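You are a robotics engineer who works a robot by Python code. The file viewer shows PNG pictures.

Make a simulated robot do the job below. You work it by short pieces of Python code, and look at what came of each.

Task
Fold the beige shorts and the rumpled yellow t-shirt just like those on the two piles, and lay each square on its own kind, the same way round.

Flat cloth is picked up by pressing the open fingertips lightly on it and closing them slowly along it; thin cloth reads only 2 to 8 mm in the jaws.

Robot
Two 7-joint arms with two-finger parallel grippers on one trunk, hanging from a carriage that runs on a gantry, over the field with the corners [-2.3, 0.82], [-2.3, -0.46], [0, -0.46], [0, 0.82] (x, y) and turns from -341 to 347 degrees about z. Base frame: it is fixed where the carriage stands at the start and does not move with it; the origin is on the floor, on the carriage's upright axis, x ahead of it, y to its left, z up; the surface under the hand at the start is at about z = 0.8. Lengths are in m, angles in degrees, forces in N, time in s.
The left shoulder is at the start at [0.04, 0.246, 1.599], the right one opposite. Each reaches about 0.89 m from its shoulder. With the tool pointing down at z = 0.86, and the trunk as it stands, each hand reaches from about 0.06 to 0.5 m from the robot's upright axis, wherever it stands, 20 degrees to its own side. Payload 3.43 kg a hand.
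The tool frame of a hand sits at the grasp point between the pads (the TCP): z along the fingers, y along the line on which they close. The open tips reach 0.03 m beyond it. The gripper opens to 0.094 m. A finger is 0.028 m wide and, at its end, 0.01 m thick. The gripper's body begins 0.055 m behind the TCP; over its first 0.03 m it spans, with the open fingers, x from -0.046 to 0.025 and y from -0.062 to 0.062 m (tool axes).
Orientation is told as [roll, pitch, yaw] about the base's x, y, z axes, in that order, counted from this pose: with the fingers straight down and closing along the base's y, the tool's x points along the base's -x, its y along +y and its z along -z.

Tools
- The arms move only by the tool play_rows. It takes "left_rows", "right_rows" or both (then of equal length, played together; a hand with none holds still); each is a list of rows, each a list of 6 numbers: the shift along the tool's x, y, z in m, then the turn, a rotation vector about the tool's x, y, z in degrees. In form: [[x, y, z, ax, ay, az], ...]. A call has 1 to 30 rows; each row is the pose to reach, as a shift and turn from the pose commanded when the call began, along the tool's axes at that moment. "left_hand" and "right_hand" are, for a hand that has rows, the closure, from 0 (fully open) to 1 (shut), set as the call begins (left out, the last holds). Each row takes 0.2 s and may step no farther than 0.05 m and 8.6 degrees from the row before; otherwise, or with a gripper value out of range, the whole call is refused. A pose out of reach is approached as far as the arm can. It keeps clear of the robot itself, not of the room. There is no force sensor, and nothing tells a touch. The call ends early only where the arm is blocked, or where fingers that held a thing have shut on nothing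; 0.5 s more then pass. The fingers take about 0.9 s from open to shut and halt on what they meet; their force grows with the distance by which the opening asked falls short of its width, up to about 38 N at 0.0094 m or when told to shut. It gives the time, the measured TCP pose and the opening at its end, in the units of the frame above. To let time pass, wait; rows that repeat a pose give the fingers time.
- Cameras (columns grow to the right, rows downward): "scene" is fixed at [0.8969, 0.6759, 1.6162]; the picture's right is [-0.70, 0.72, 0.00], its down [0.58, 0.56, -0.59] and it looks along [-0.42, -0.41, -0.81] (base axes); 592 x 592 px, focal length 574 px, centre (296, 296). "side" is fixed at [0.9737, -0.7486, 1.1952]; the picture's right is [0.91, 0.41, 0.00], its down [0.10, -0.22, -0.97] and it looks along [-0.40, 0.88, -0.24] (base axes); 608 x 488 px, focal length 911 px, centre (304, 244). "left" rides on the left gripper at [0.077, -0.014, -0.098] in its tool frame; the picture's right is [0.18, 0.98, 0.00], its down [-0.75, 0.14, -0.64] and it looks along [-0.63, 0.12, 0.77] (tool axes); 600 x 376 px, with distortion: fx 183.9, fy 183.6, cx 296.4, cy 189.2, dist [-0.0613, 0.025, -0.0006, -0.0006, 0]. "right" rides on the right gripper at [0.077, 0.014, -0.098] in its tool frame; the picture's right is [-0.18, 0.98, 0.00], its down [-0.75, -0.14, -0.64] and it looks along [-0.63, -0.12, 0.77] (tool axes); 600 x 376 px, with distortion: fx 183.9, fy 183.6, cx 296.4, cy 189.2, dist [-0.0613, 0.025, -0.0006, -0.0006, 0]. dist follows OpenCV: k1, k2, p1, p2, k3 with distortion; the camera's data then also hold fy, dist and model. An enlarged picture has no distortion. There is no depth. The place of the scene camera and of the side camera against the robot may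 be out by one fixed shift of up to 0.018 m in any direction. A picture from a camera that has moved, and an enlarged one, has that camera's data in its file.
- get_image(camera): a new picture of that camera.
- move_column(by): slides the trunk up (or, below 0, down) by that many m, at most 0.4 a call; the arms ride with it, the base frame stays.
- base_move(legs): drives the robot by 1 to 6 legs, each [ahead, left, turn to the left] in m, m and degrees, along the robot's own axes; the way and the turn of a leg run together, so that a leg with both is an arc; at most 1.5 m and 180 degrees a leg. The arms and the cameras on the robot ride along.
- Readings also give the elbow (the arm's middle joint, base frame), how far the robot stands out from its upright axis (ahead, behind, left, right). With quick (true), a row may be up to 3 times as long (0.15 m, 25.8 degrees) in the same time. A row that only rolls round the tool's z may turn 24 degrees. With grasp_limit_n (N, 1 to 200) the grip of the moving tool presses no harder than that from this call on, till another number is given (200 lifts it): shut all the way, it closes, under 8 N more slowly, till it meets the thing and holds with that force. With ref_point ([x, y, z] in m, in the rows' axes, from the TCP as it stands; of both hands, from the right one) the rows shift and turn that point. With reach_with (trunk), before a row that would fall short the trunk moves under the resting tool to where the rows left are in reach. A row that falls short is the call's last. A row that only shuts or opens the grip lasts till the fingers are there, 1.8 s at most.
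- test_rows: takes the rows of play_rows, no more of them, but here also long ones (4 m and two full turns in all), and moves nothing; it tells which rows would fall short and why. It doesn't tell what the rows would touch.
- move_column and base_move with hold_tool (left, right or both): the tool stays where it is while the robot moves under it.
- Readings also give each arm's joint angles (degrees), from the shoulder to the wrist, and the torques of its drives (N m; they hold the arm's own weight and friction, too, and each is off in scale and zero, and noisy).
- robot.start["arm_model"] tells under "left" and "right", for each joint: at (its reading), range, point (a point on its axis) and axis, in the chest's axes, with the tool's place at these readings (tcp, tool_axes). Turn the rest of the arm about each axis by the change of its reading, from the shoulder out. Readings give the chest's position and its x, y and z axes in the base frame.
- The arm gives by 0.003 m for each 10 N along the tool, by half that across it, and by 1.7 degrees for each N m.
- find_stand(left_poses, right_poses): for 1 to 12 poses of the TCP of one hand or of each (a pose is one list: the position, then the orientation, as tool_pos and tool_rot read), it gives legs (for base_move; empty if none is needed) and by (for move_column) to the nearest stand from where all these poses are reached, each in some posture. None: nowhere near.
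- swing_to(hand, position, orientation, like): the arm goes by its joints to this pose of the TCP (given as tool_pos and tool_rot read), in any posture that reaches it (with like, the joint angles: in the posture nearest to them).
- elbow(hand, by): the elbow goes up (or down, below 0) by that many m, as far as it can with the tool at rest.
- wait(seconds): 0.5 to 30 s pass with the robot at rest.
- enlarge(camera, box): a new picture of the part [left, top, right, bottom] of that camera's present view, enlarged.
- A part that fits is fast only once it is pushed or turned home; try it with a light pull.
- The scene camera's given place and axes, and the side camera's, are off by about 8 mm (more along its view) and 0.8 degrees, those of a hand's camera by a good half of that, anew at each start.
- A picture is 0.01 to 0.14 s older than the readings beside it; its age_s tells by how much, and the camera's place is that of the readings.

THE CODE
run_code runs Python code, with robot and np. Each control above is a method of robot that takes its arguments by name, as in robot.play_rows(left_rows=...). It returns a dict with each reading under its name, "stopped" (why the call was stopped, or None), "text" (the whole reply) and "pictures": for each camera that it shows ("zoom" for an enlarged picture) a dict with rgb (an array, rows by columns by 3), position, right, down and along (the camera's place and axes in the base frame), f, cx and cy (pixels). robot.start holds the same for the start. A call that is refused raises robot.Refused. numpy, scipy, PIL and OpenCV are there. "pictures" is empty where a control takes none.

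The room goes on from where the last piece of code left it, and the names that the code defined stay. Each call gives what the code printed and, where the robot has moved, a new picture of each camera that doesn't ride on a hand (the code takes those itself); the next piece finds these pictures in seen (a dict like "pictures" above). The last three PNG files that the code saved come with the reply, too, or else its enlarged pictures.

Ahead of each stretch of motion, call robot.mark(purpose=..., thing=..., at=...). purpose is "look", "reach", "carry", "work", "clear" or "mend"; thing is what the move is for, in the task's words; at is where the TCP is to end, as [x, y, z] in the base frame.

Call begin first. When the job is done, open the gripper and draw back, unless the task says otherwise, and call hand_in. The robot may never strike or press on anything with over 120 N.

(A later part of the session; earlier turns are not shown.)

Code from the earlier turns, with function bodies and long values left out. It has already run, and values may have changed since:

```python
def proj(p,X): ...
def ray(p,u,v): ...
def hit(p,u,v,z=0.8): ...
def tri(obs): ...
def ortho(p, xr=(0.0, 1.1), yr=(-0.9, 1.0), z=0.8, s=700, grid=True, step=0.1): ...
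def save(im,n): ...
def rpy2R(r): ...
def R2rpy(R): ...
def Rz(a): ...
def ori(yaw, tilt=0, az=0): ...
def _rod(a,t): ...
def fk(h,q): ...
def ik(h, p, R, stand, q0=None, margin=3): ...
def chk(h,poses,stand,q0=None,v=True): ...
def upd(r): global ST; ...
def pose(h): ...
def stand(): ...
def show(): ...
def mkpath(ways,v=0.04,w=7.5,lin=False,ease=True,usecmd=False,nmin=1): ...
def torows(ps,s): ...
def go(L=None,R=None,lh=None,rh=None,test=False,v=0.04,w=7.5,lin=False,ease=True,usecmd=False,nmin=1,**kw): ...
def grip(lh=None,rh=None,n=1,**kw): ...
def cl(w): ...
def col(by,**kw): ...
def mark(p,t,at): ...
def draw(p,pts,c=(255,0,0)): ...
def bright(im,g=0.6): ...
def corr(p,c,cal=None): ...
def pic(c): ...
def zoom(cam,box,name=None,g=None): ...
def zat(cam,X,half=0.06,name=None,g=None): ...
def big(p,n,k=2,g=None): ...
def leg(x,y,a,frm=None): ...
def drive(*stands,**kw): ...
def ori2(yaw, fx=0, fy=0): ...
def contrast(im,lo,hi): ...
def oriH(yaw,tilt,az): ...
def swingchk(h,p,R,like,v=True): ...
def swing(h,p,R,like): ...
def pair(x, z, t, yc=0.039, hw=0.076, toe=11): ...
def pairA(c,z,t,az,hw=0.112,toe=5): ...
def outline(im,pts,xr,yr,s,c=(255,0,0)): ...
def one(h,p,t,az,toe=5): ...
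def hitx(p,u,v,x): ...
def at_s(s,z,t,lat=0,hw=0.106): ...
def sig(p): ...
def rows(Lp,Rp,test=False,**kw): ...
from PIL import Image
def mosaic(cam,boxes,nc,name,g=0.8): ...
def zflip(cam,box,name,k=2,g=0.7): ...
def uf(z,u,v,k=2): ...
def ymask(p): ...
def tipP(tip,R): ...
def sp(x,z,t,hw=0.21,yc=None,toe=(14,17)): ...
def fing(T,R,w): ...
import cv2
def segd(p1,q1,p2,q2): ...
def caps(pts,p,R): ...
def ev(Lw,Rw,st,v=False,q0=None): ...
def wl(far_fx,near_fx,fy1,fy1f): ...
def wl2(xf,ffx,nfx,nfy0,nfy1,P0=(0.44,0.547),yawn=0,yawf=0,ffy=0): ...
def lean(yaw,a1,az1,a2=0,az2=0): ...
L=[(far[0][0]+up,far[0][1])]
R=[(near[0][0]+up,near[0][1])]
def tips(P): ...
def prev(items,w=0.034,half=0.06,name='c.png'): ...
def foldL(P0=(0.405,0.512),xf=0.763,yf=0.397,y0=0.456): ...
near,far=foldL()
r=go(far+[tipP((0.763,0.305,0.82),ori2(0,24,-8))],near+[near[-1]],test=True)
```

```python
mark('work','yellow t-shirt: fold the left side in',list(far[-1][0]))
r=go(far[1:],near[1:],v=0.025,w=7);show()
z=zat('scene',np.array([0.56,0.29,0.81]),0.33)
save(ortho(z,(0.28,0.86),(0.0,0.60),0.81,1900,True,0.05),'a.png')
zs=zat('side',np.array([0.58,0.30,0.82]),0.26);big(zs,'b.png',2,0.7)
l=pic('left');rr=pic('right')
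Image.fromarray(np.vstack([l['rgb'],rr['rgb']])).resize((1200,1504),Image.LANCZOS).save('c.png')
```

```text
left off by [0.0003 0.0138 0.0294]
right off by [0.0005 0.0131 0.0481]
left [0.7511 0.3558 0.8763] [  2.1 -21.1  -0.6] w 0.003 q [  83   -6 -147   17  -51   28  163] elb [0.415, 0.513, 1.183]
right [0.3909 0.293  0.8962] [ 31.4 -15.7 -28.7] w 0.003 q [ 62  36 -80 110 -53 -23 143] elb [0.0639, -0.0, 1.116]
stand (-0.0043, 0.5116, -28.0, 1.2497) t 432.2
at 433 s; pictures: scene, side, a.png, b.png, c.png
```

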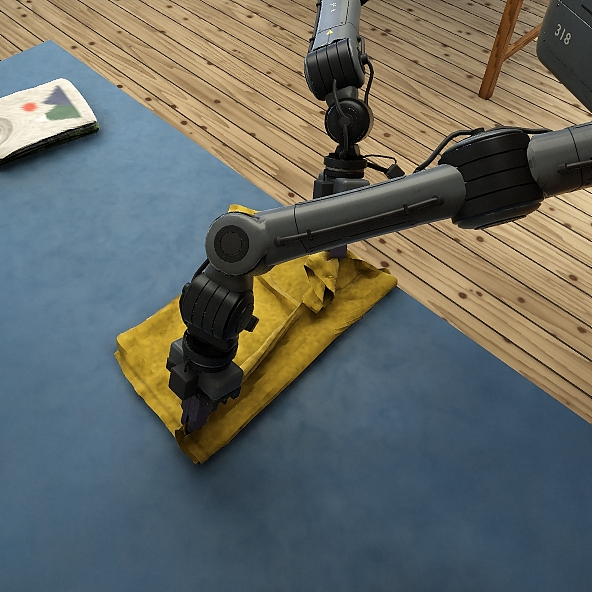

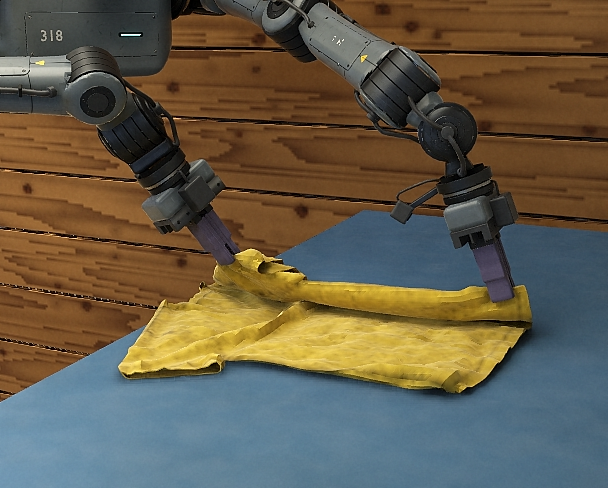

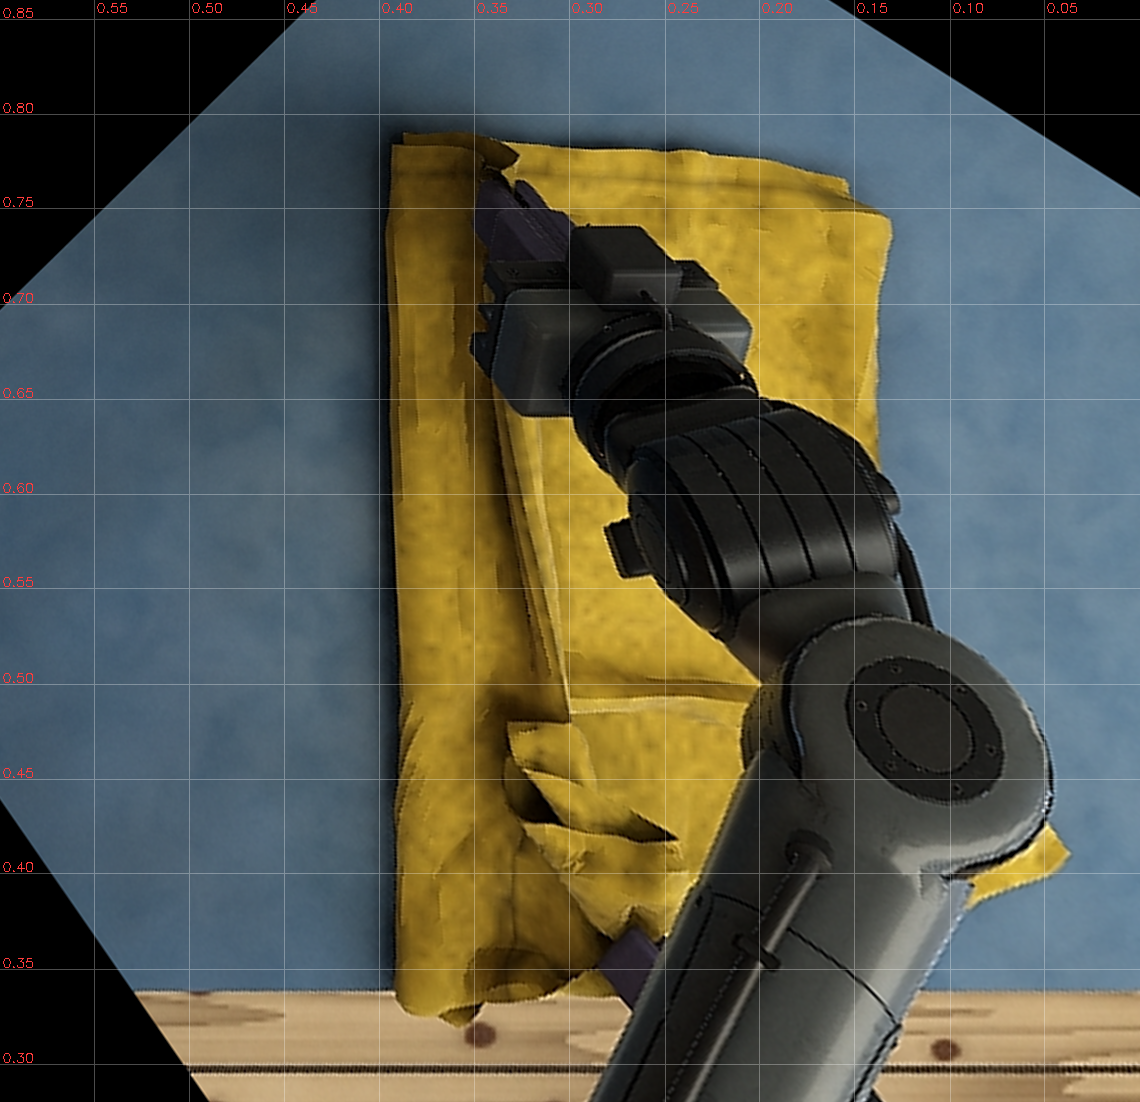

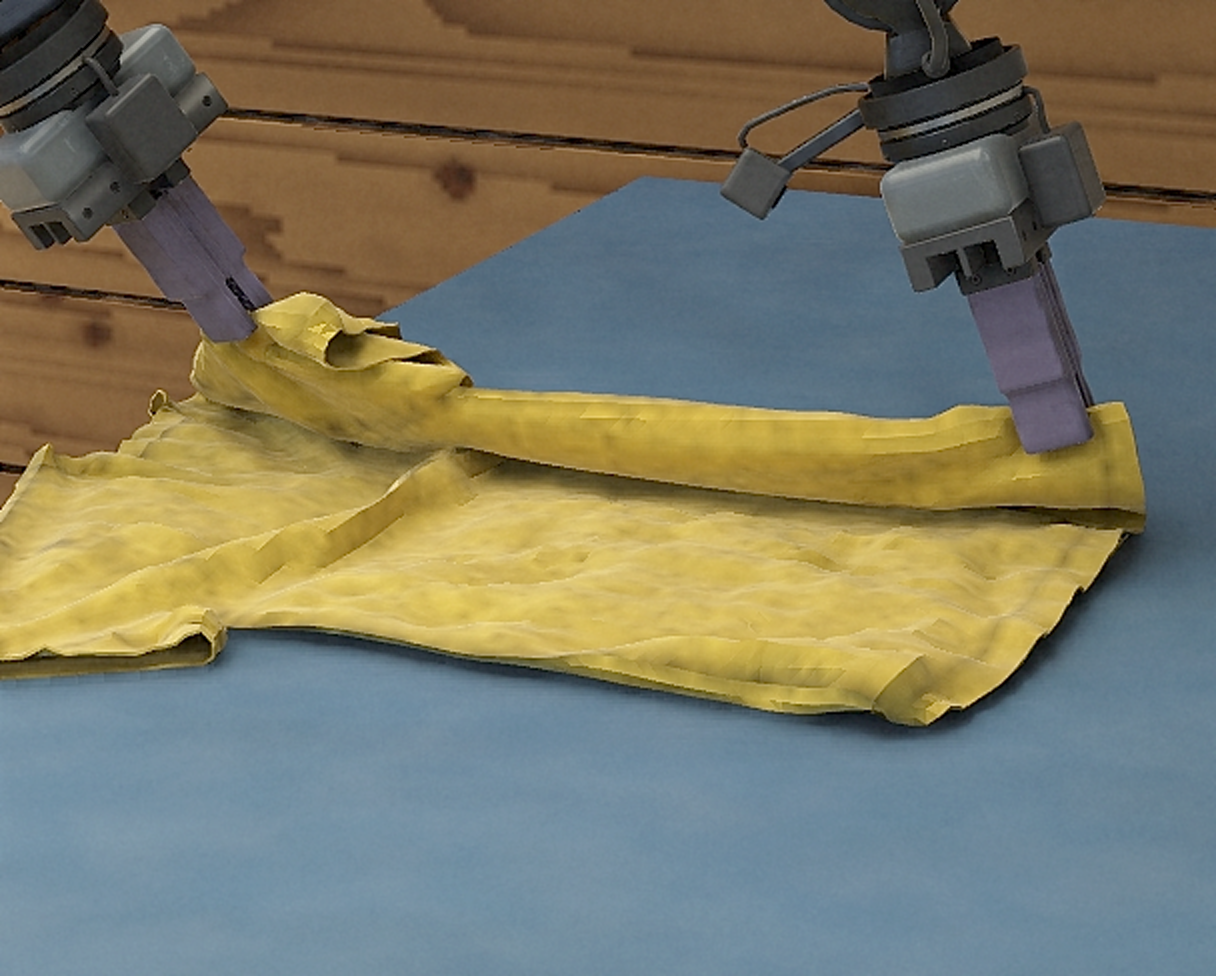

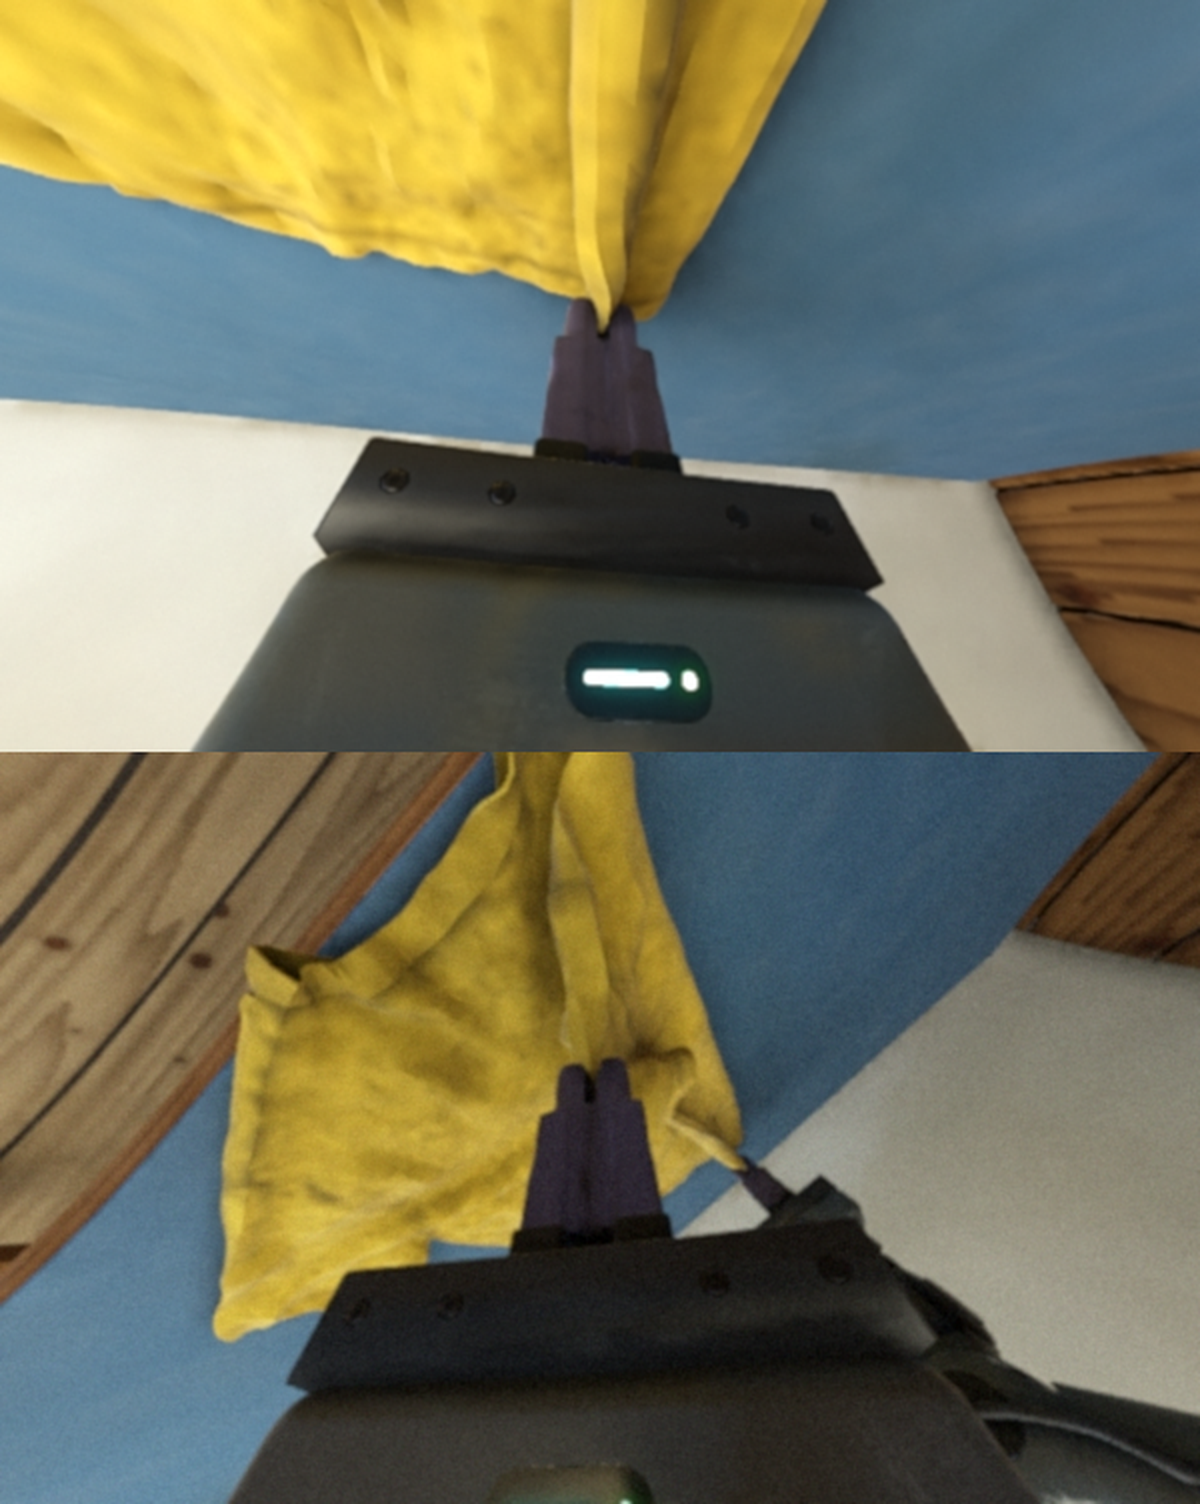

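```python
print(r['text'][-600:])
Lf=[tipP((0.763,0.342,0.835),ori2(0,24,-5)),tipP((0.763,0.335,0.817),ori2(0,25,-8))]
Rf=[tipP((0.405,0.285,0.848),lean(-36,35,34)),tipP((0.405,0.279,0.822),lean(-40,35,32))]
r2=go(Lf+[tipP((0.763,0.30,0.818),ori2(0,25,-14))],Rf+[tipP((0.385,0.25,0.825),lean(-40,35,32))],test=True)
```

```text
962]
right_tool_rot: [31.4, -15.7, -28.7]
right_width: 0.003
right_joint angles: [61.7, 36.1, -80.0, 110.2, -53.1, -23.2, 143.1]
right_joint torques: [19.16, 0.74, 9.75, 1.72, 1.32, 0.23, -0.1]
right_elbow: [0.0639, -0.0, 1.116]
left joints allow a turn about the tool's z of: [330.0, -10.0]
right joints allow a turn about the tool's z of: [30.0, -340.0]
trunk travel left (down, up): [-0.403, 0.378]
robot x, y, heading: [-0.0043, 0.5116, -28.0]
stands out: [0.77, 0.09, 0.31, 0.49]
chest position: [-0.004, 0.5119, 1.2497]
chest axes: [[0.884, -0.4676, 0.0], [0.4676, 0.884, 0.0], [0.0, 0.0, 1.0]]
5 rows; every row is in reach
at 433 s; pictures: scene, side
```

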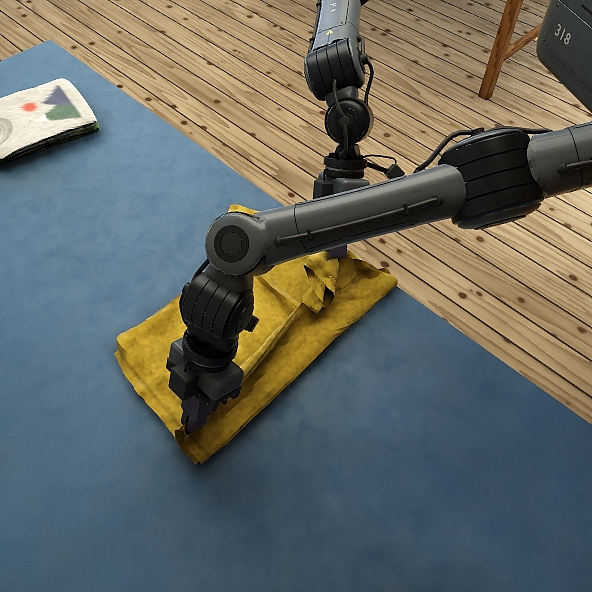

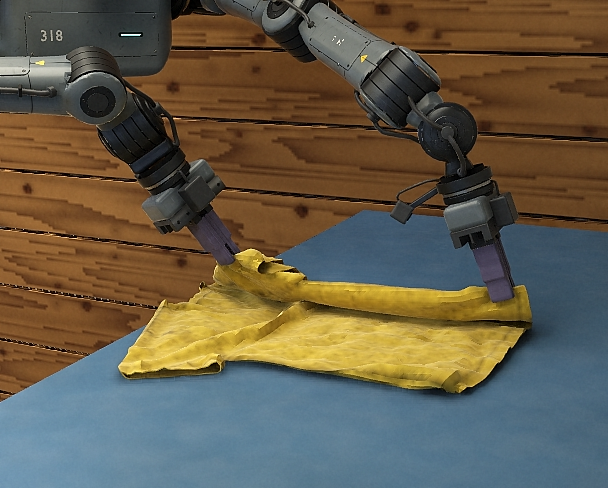

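```python
r=go(Lf,Rf,v=0.02);print(r['text'][:200]);show()
z=zat('scene',np.array([0.56,0.29,0.81]),0.33)
save(ortho(z,(0.28,0.86),(0.0,0.60),0.81,1900,True,0.05),'a.png')
zs=zat('side',np.array([0.58,0.30,0.82]),0.26);big(zs,'b.png',2,0.7)
l=pic('left');rr=pic('right')
Image.fromarray(np.vstack([l['rgb'],rr['rgb']])).resize((1200,1504),Image.LANCZOS).save('c.png')
```

```text
time_s: 434.7
left_tool_pos: [0.7512, 0.3387, 0.8453]
left_tool_rot: [-9.0, -24.8, 2.3]
left_width: 0.003
left_joint angles: [80.2, 6.0, -115.3, 29.6, -47.4, 0.0, 150.5]
left_joint torques: [24.97, -0
left [0.7512 0.3387 0.8453] [ -9.  -24.8   2.3] w 0.003 q [  80    6 -115   30  -47    0  150] elb [0.444, 0.562, 1.179]
right [0.3912 0.2708 0.8475] [ 33.8 -10.5 -43.1] w 0.003 q [ 55  38 -80 106 -45 -27 147] elb [0.041, 0.002, 1.091]
stand (-0.0043, 0.5116, -28.0, 1.2506) t 434.7
at 435 s; pictures: scene, side, a.png, b.png, c.png
```

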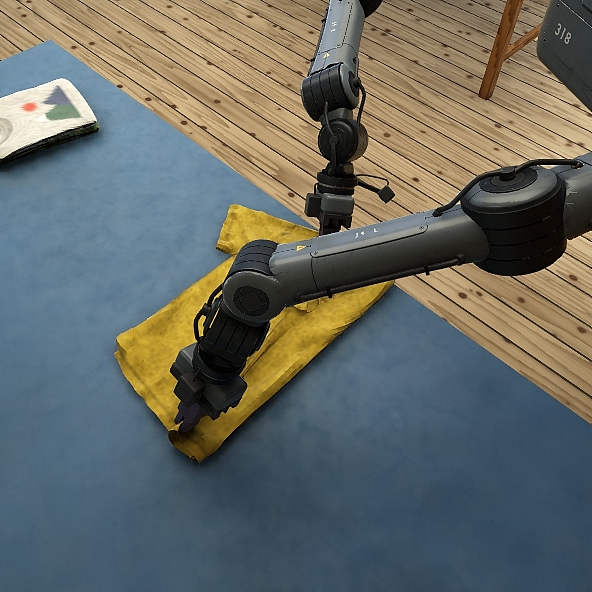

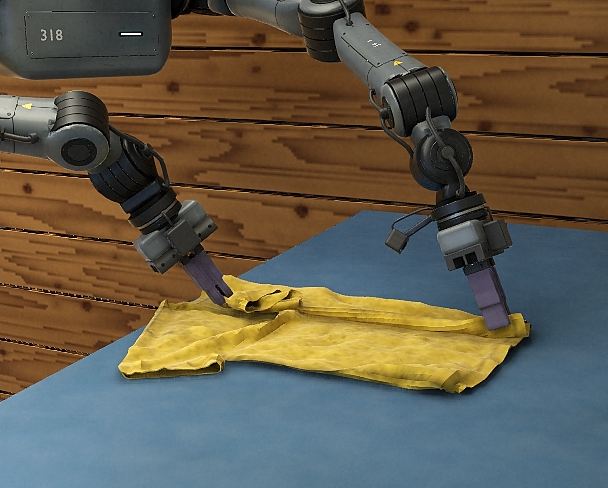

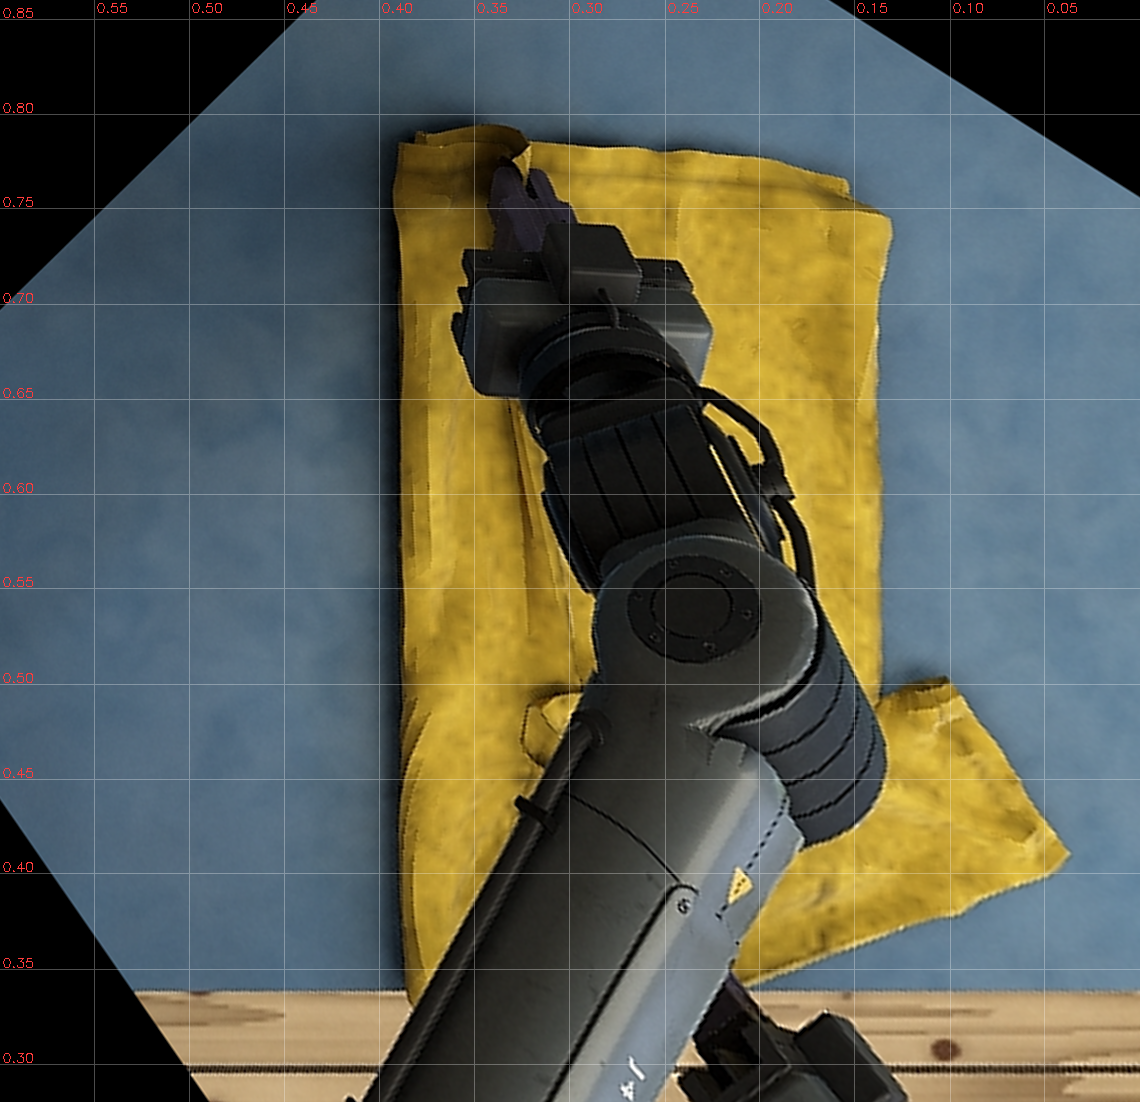

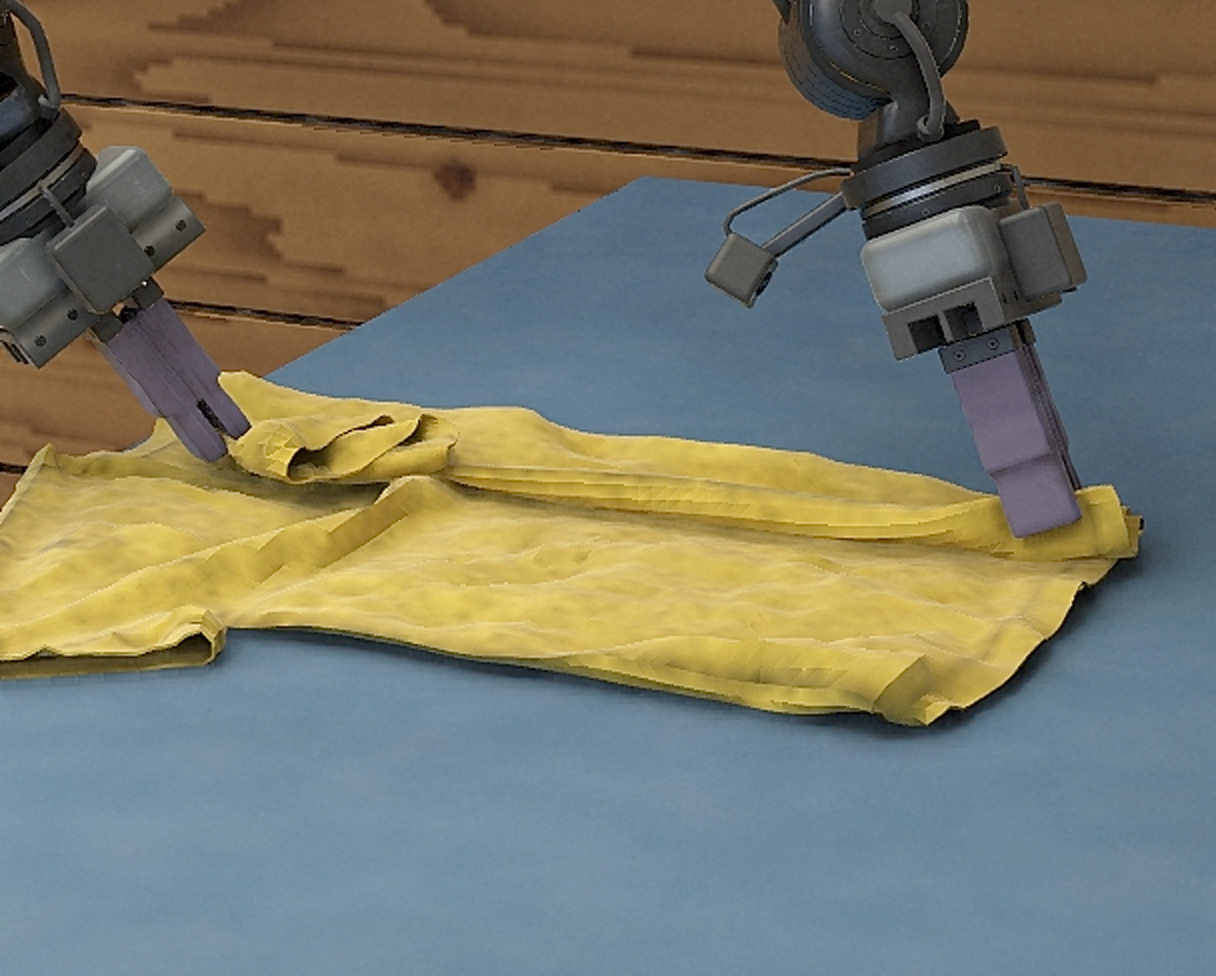

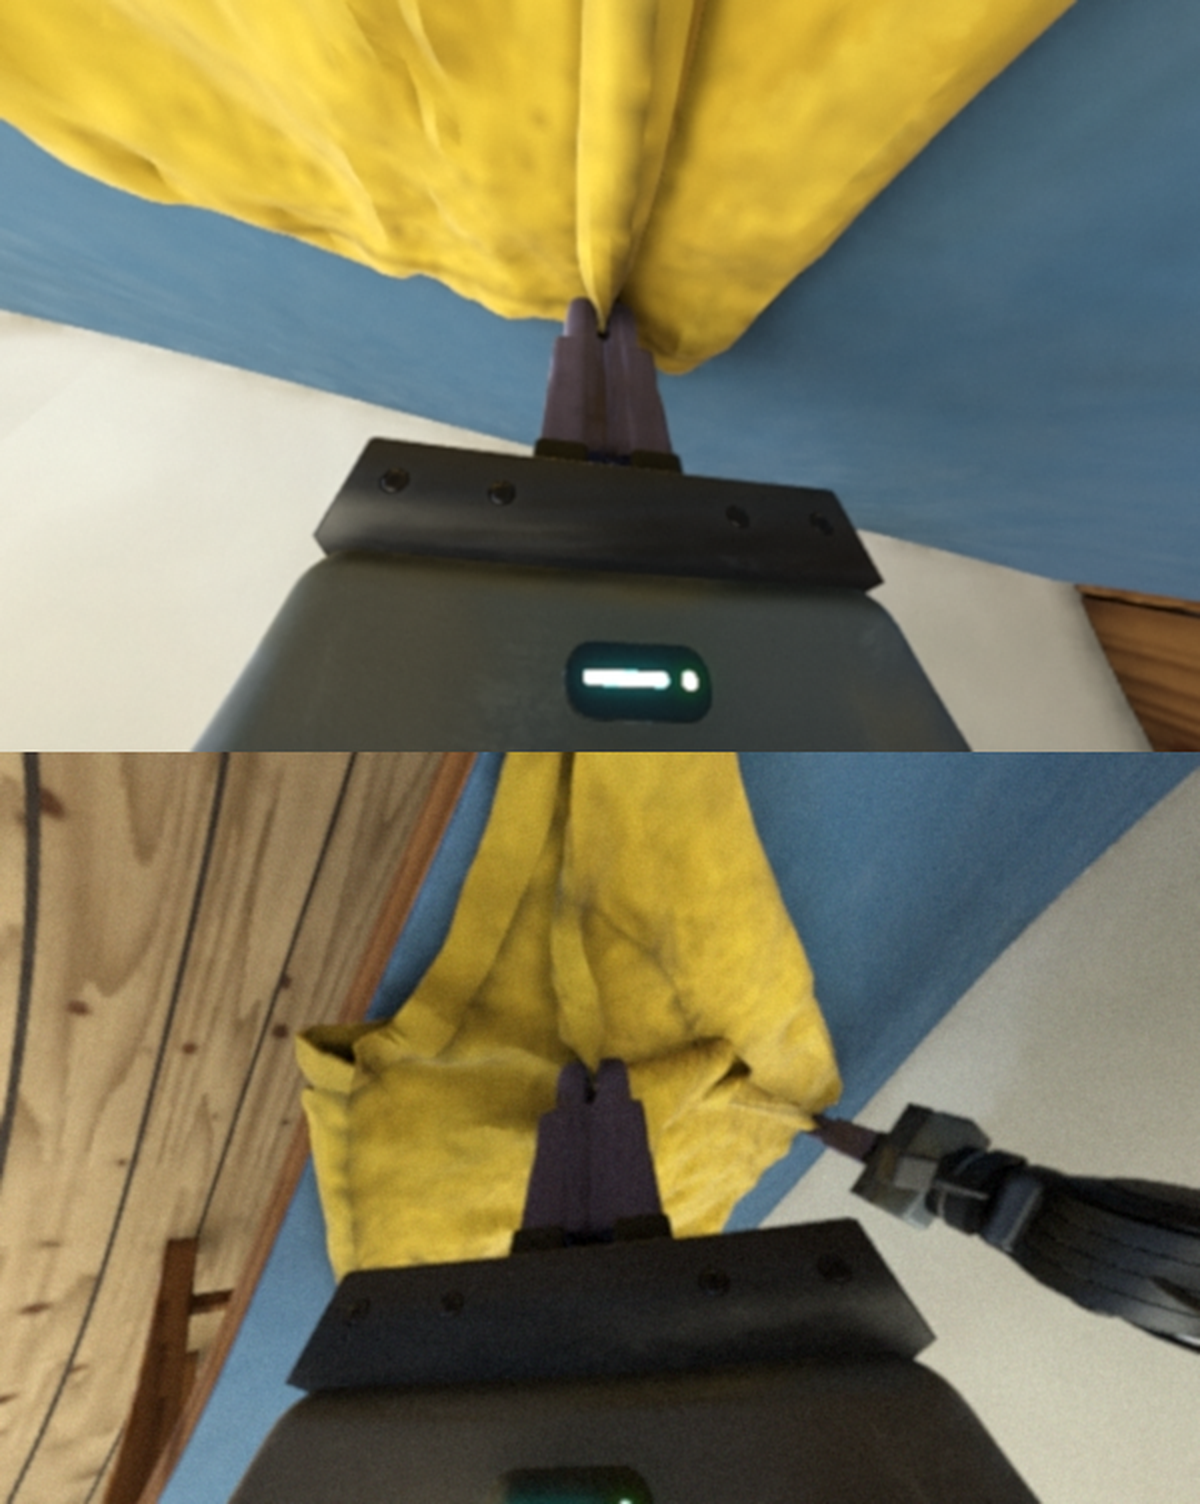

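```python
La=[tipP((0.763,0.362,0.852),ori2(0,22,-5)),tipP((0.763,0.412,0.859),ori2(0,20,0))]
Ra=[tipP((0.405,0.33,0.895),lean(-20,33,36)),tipP((0.405,0.412,0.909),lean(0,30,45))]
r2=go(La,Ra,test=True)
if 'every row' in r2['text']:
    mark('mend','yellow t-shirt: set the left fold to the sample\'s width',[0.75,0.365,0.845])
    r=go(La,Ra,v=0.025);show()
    z=zat('scene',np.array([0.56,0.29,0.81]),0.33)
    save(ortho(z,(0.28,0.86),(0.0,0.60),0.805,1900,True,0.05),'a.png')
    zs=zat('side',np.array([0.58,0.30,0.82]),0.26);big(zs,'b.png',2,0.7)
    l=pic('left');rr=pic('right')
    Image.fromarray(np.vstack([l['rgb'],rr['rgb']])).resize((1200,1504),Image.LANCZOS).save('c.png')
```

```text
7 rows; every row is in reach
left [0.752  0.4113 0.8875] [  0.1 -19.9   0. ] w 0.003 q [  87   14 -114   40  -61    0  148] elb [0.468, 0.605, 1.218]
right [0.3949 0.4015 0.935 ] [ 22.5 -20.6  -4.2] w 0.003 q [ 71  18 -83 108 -65 -23 140] elb [0.157, 0.06, 1.144]
stand (-0.0043, 0.5116, -28.0, 1.2496) t 436.8
at 437 s; pictures: scene, side, a.png, b.png, c.png
```

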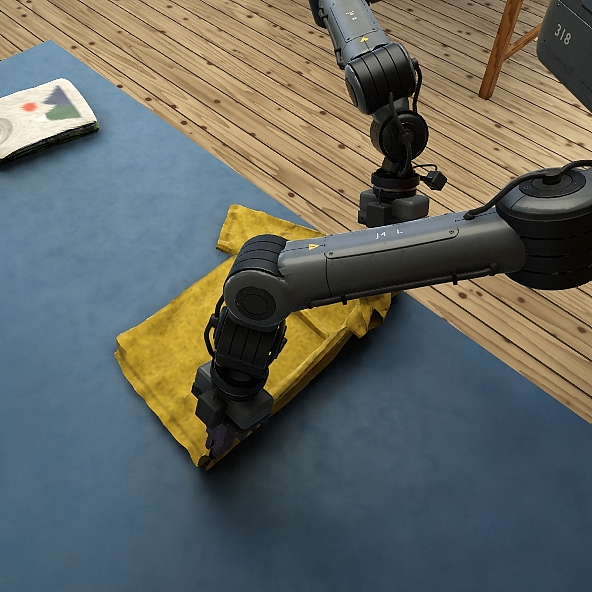

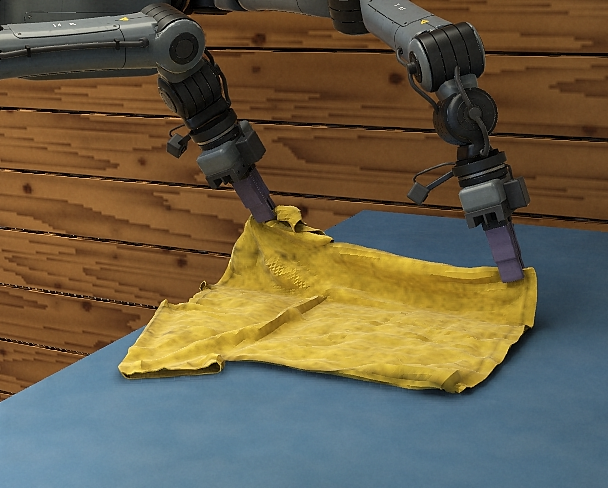

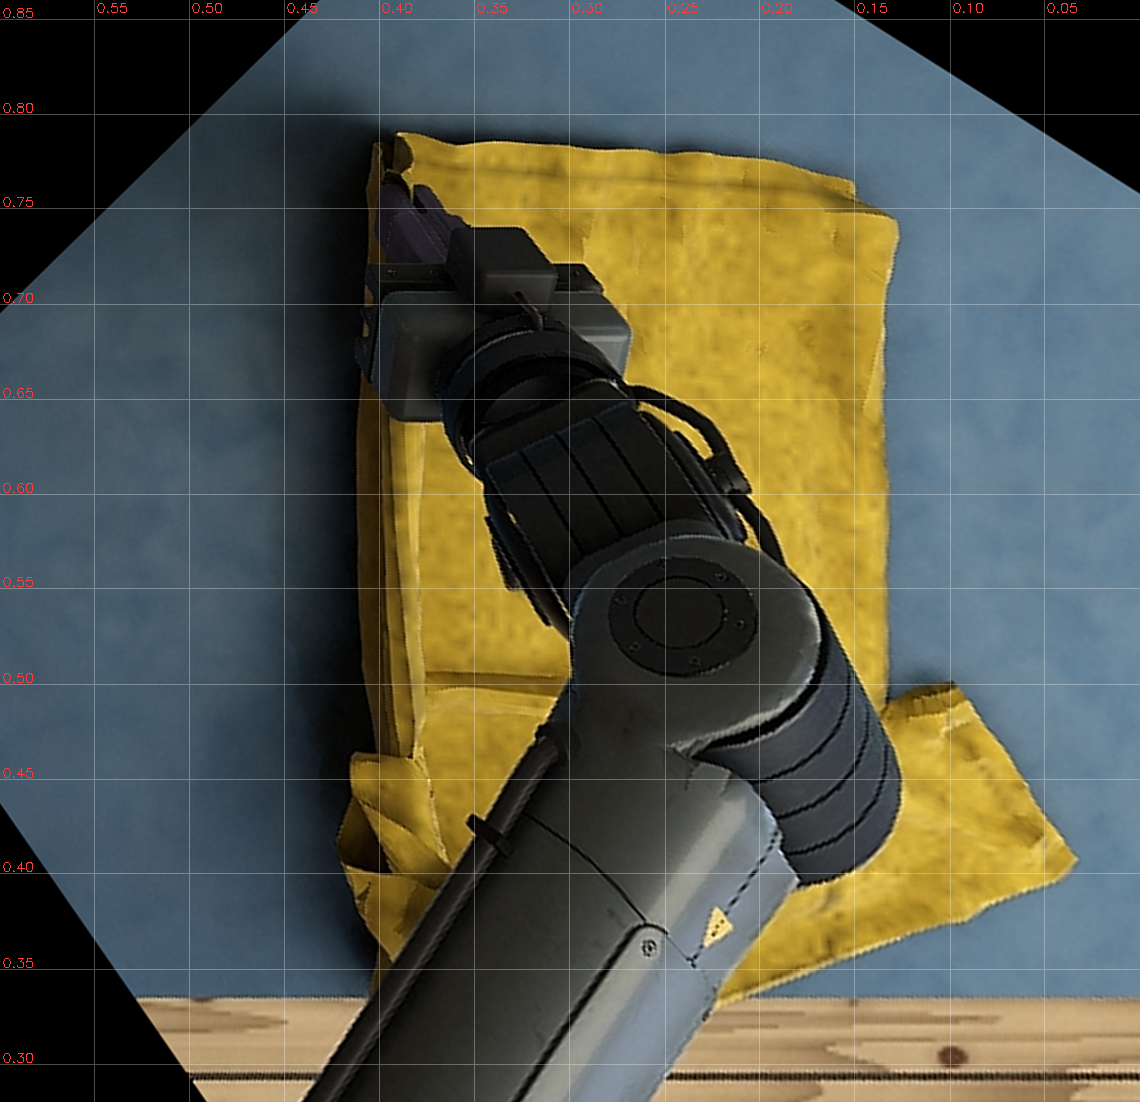

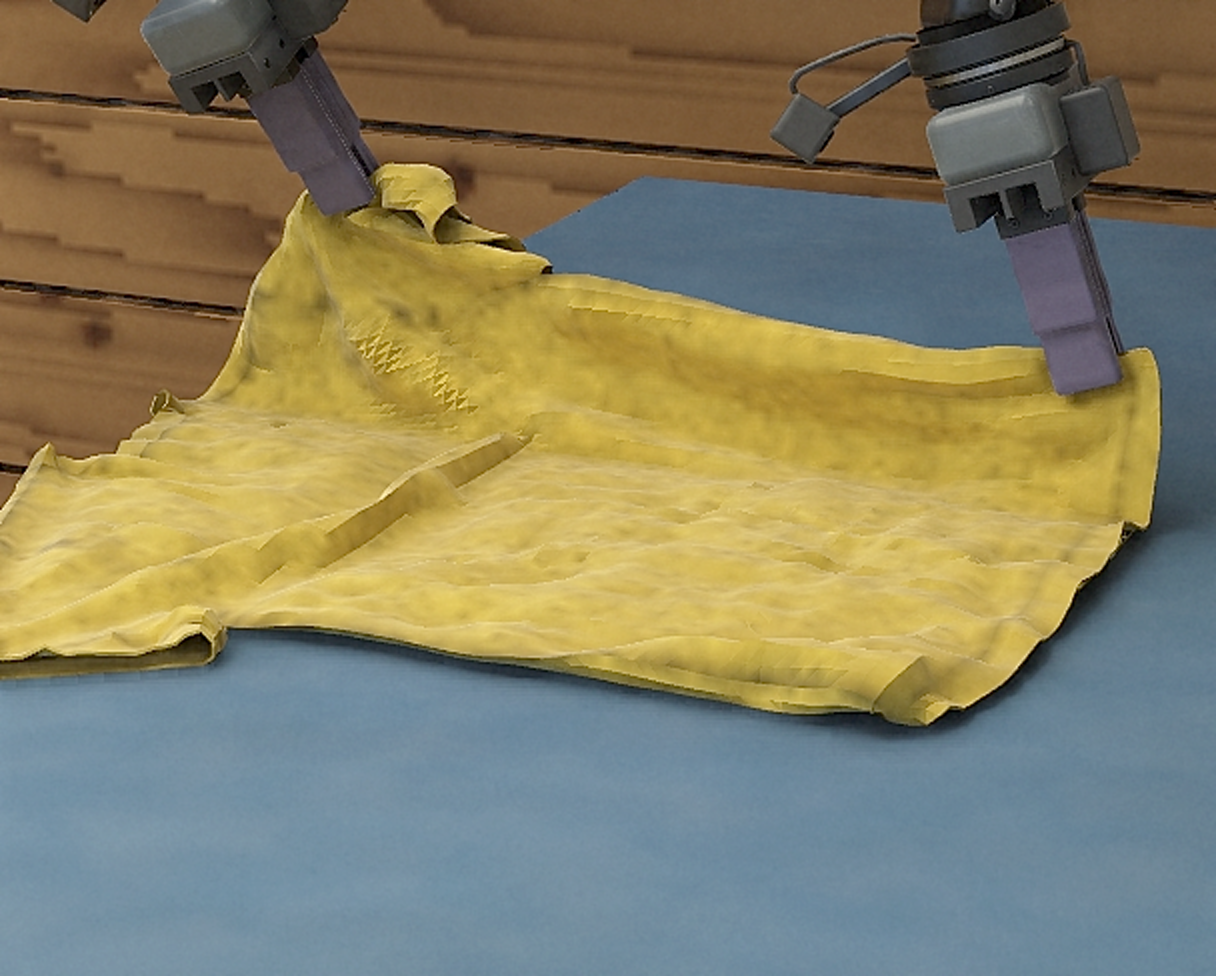

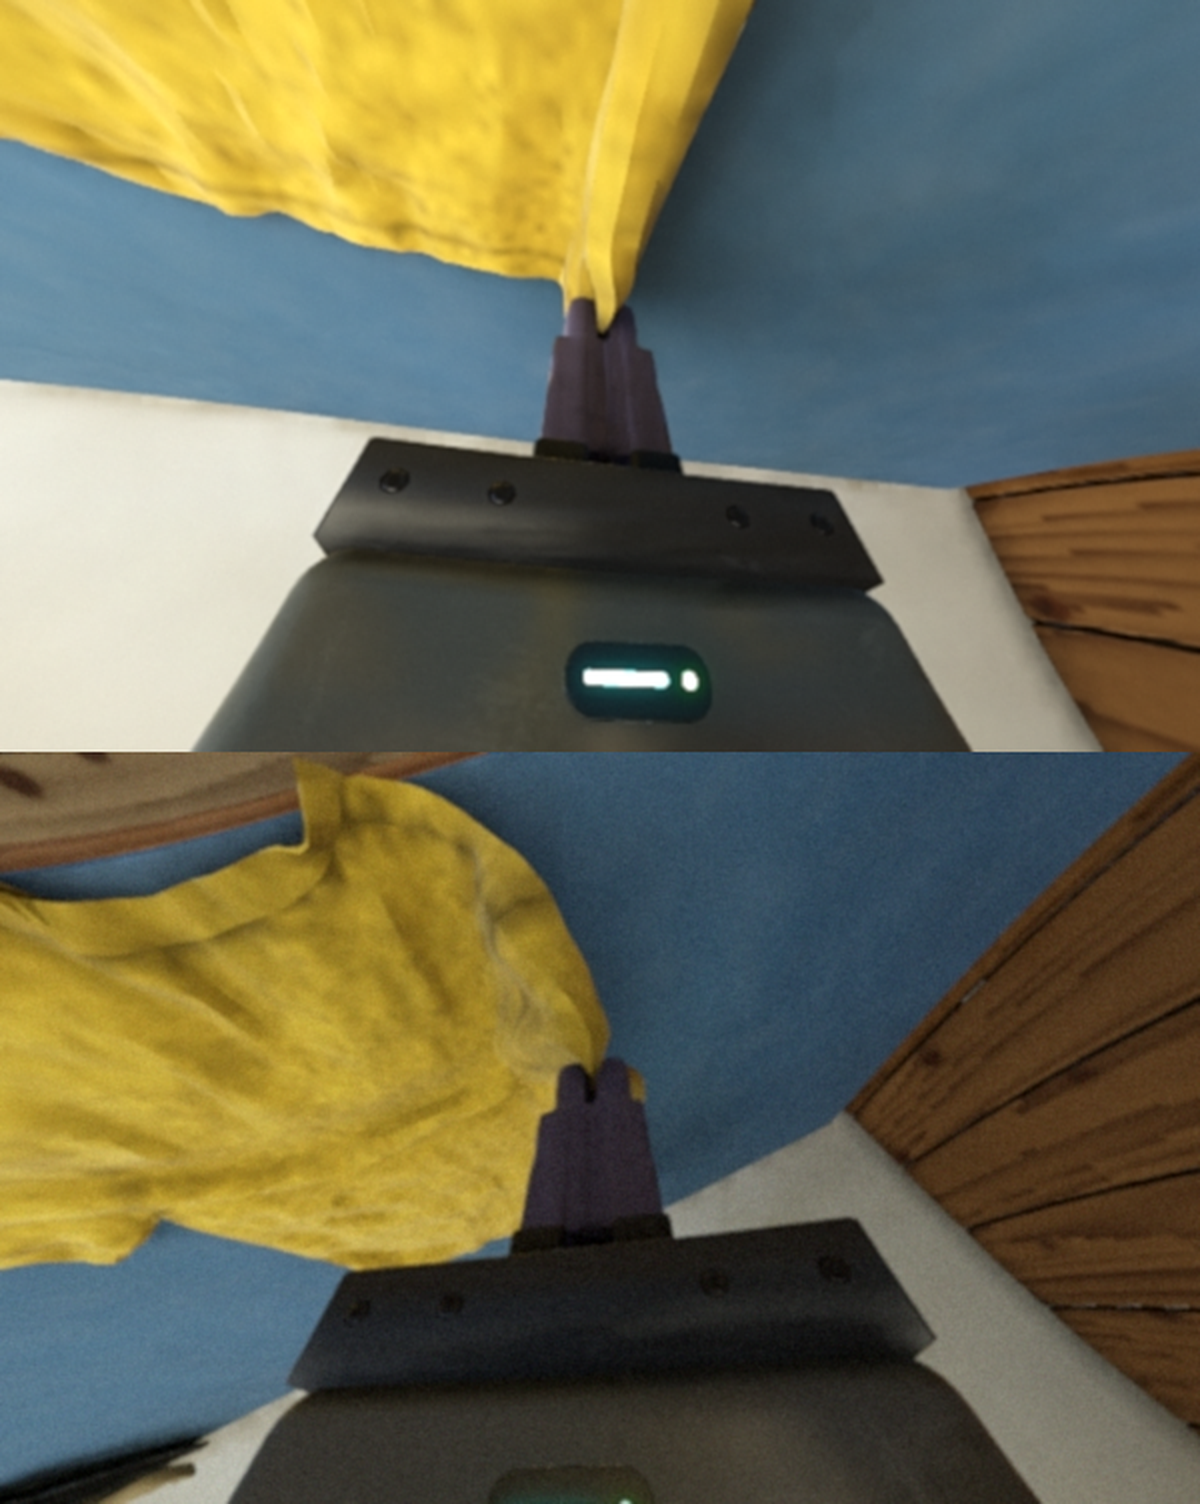

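```python
Lb=[tipP((0.763,0.385,0.851),ori2(0,22,0)),tipP((0.763,0.365,0.834),ori2(0,23,-1)),tipP((0.763,0.356,0.817),ori2(0,24,-2))]
Rb=[tipP((0.403,0.36,0.896),lean(-18,33,38)),tipP((0.402,0.32,0.862),lean(-34,35,34)),tipP((0.402,0.300,0.822),lean(-42,35,32))]
Lc=[tipP((0.763,0.315,0.817),ori2(0,24,-10))];Rc=[tipP((0.372,0.281,0.829),lean(-42,35,32))]
r2=go(Lb+Lc,Rb+Rc,test=True)
if 'every row' in r2['text']:
    r=go(Lb,Rb,v=0.025);show()
    z=zat('scene',np.array([0.56,0.29,0.81]),0.33)
    save(ortho(z,(0.28,0.86),(0.0,0.60),0.81,1900,True,0.05),'a.png')
    zs=zat('side',np.array([0.58,0.30,0.82]),0.26);big(zs,'b.png',2,0.7)
```

```text
8 rows; every row is in reach
left [0.751  0.357  0.8442] [ -1.8 -24.    0.4] w 0.003 q [  78   -1 -118   16  -54    4  146] elb [0.422, 0.529, 1.167]
right [0.3867 0.2901 0.8466] [ 34.   -9.3 -44.8] w 0.003 q [ 54  36 -81 108 -46 -29 151] elb [0.047, 0.008, 1.085]
stand (-0.0043, 0.5116, -28.0, 1.2499) t 439.5
at 440 s; pictures: scene, side, a.png, b.png
```

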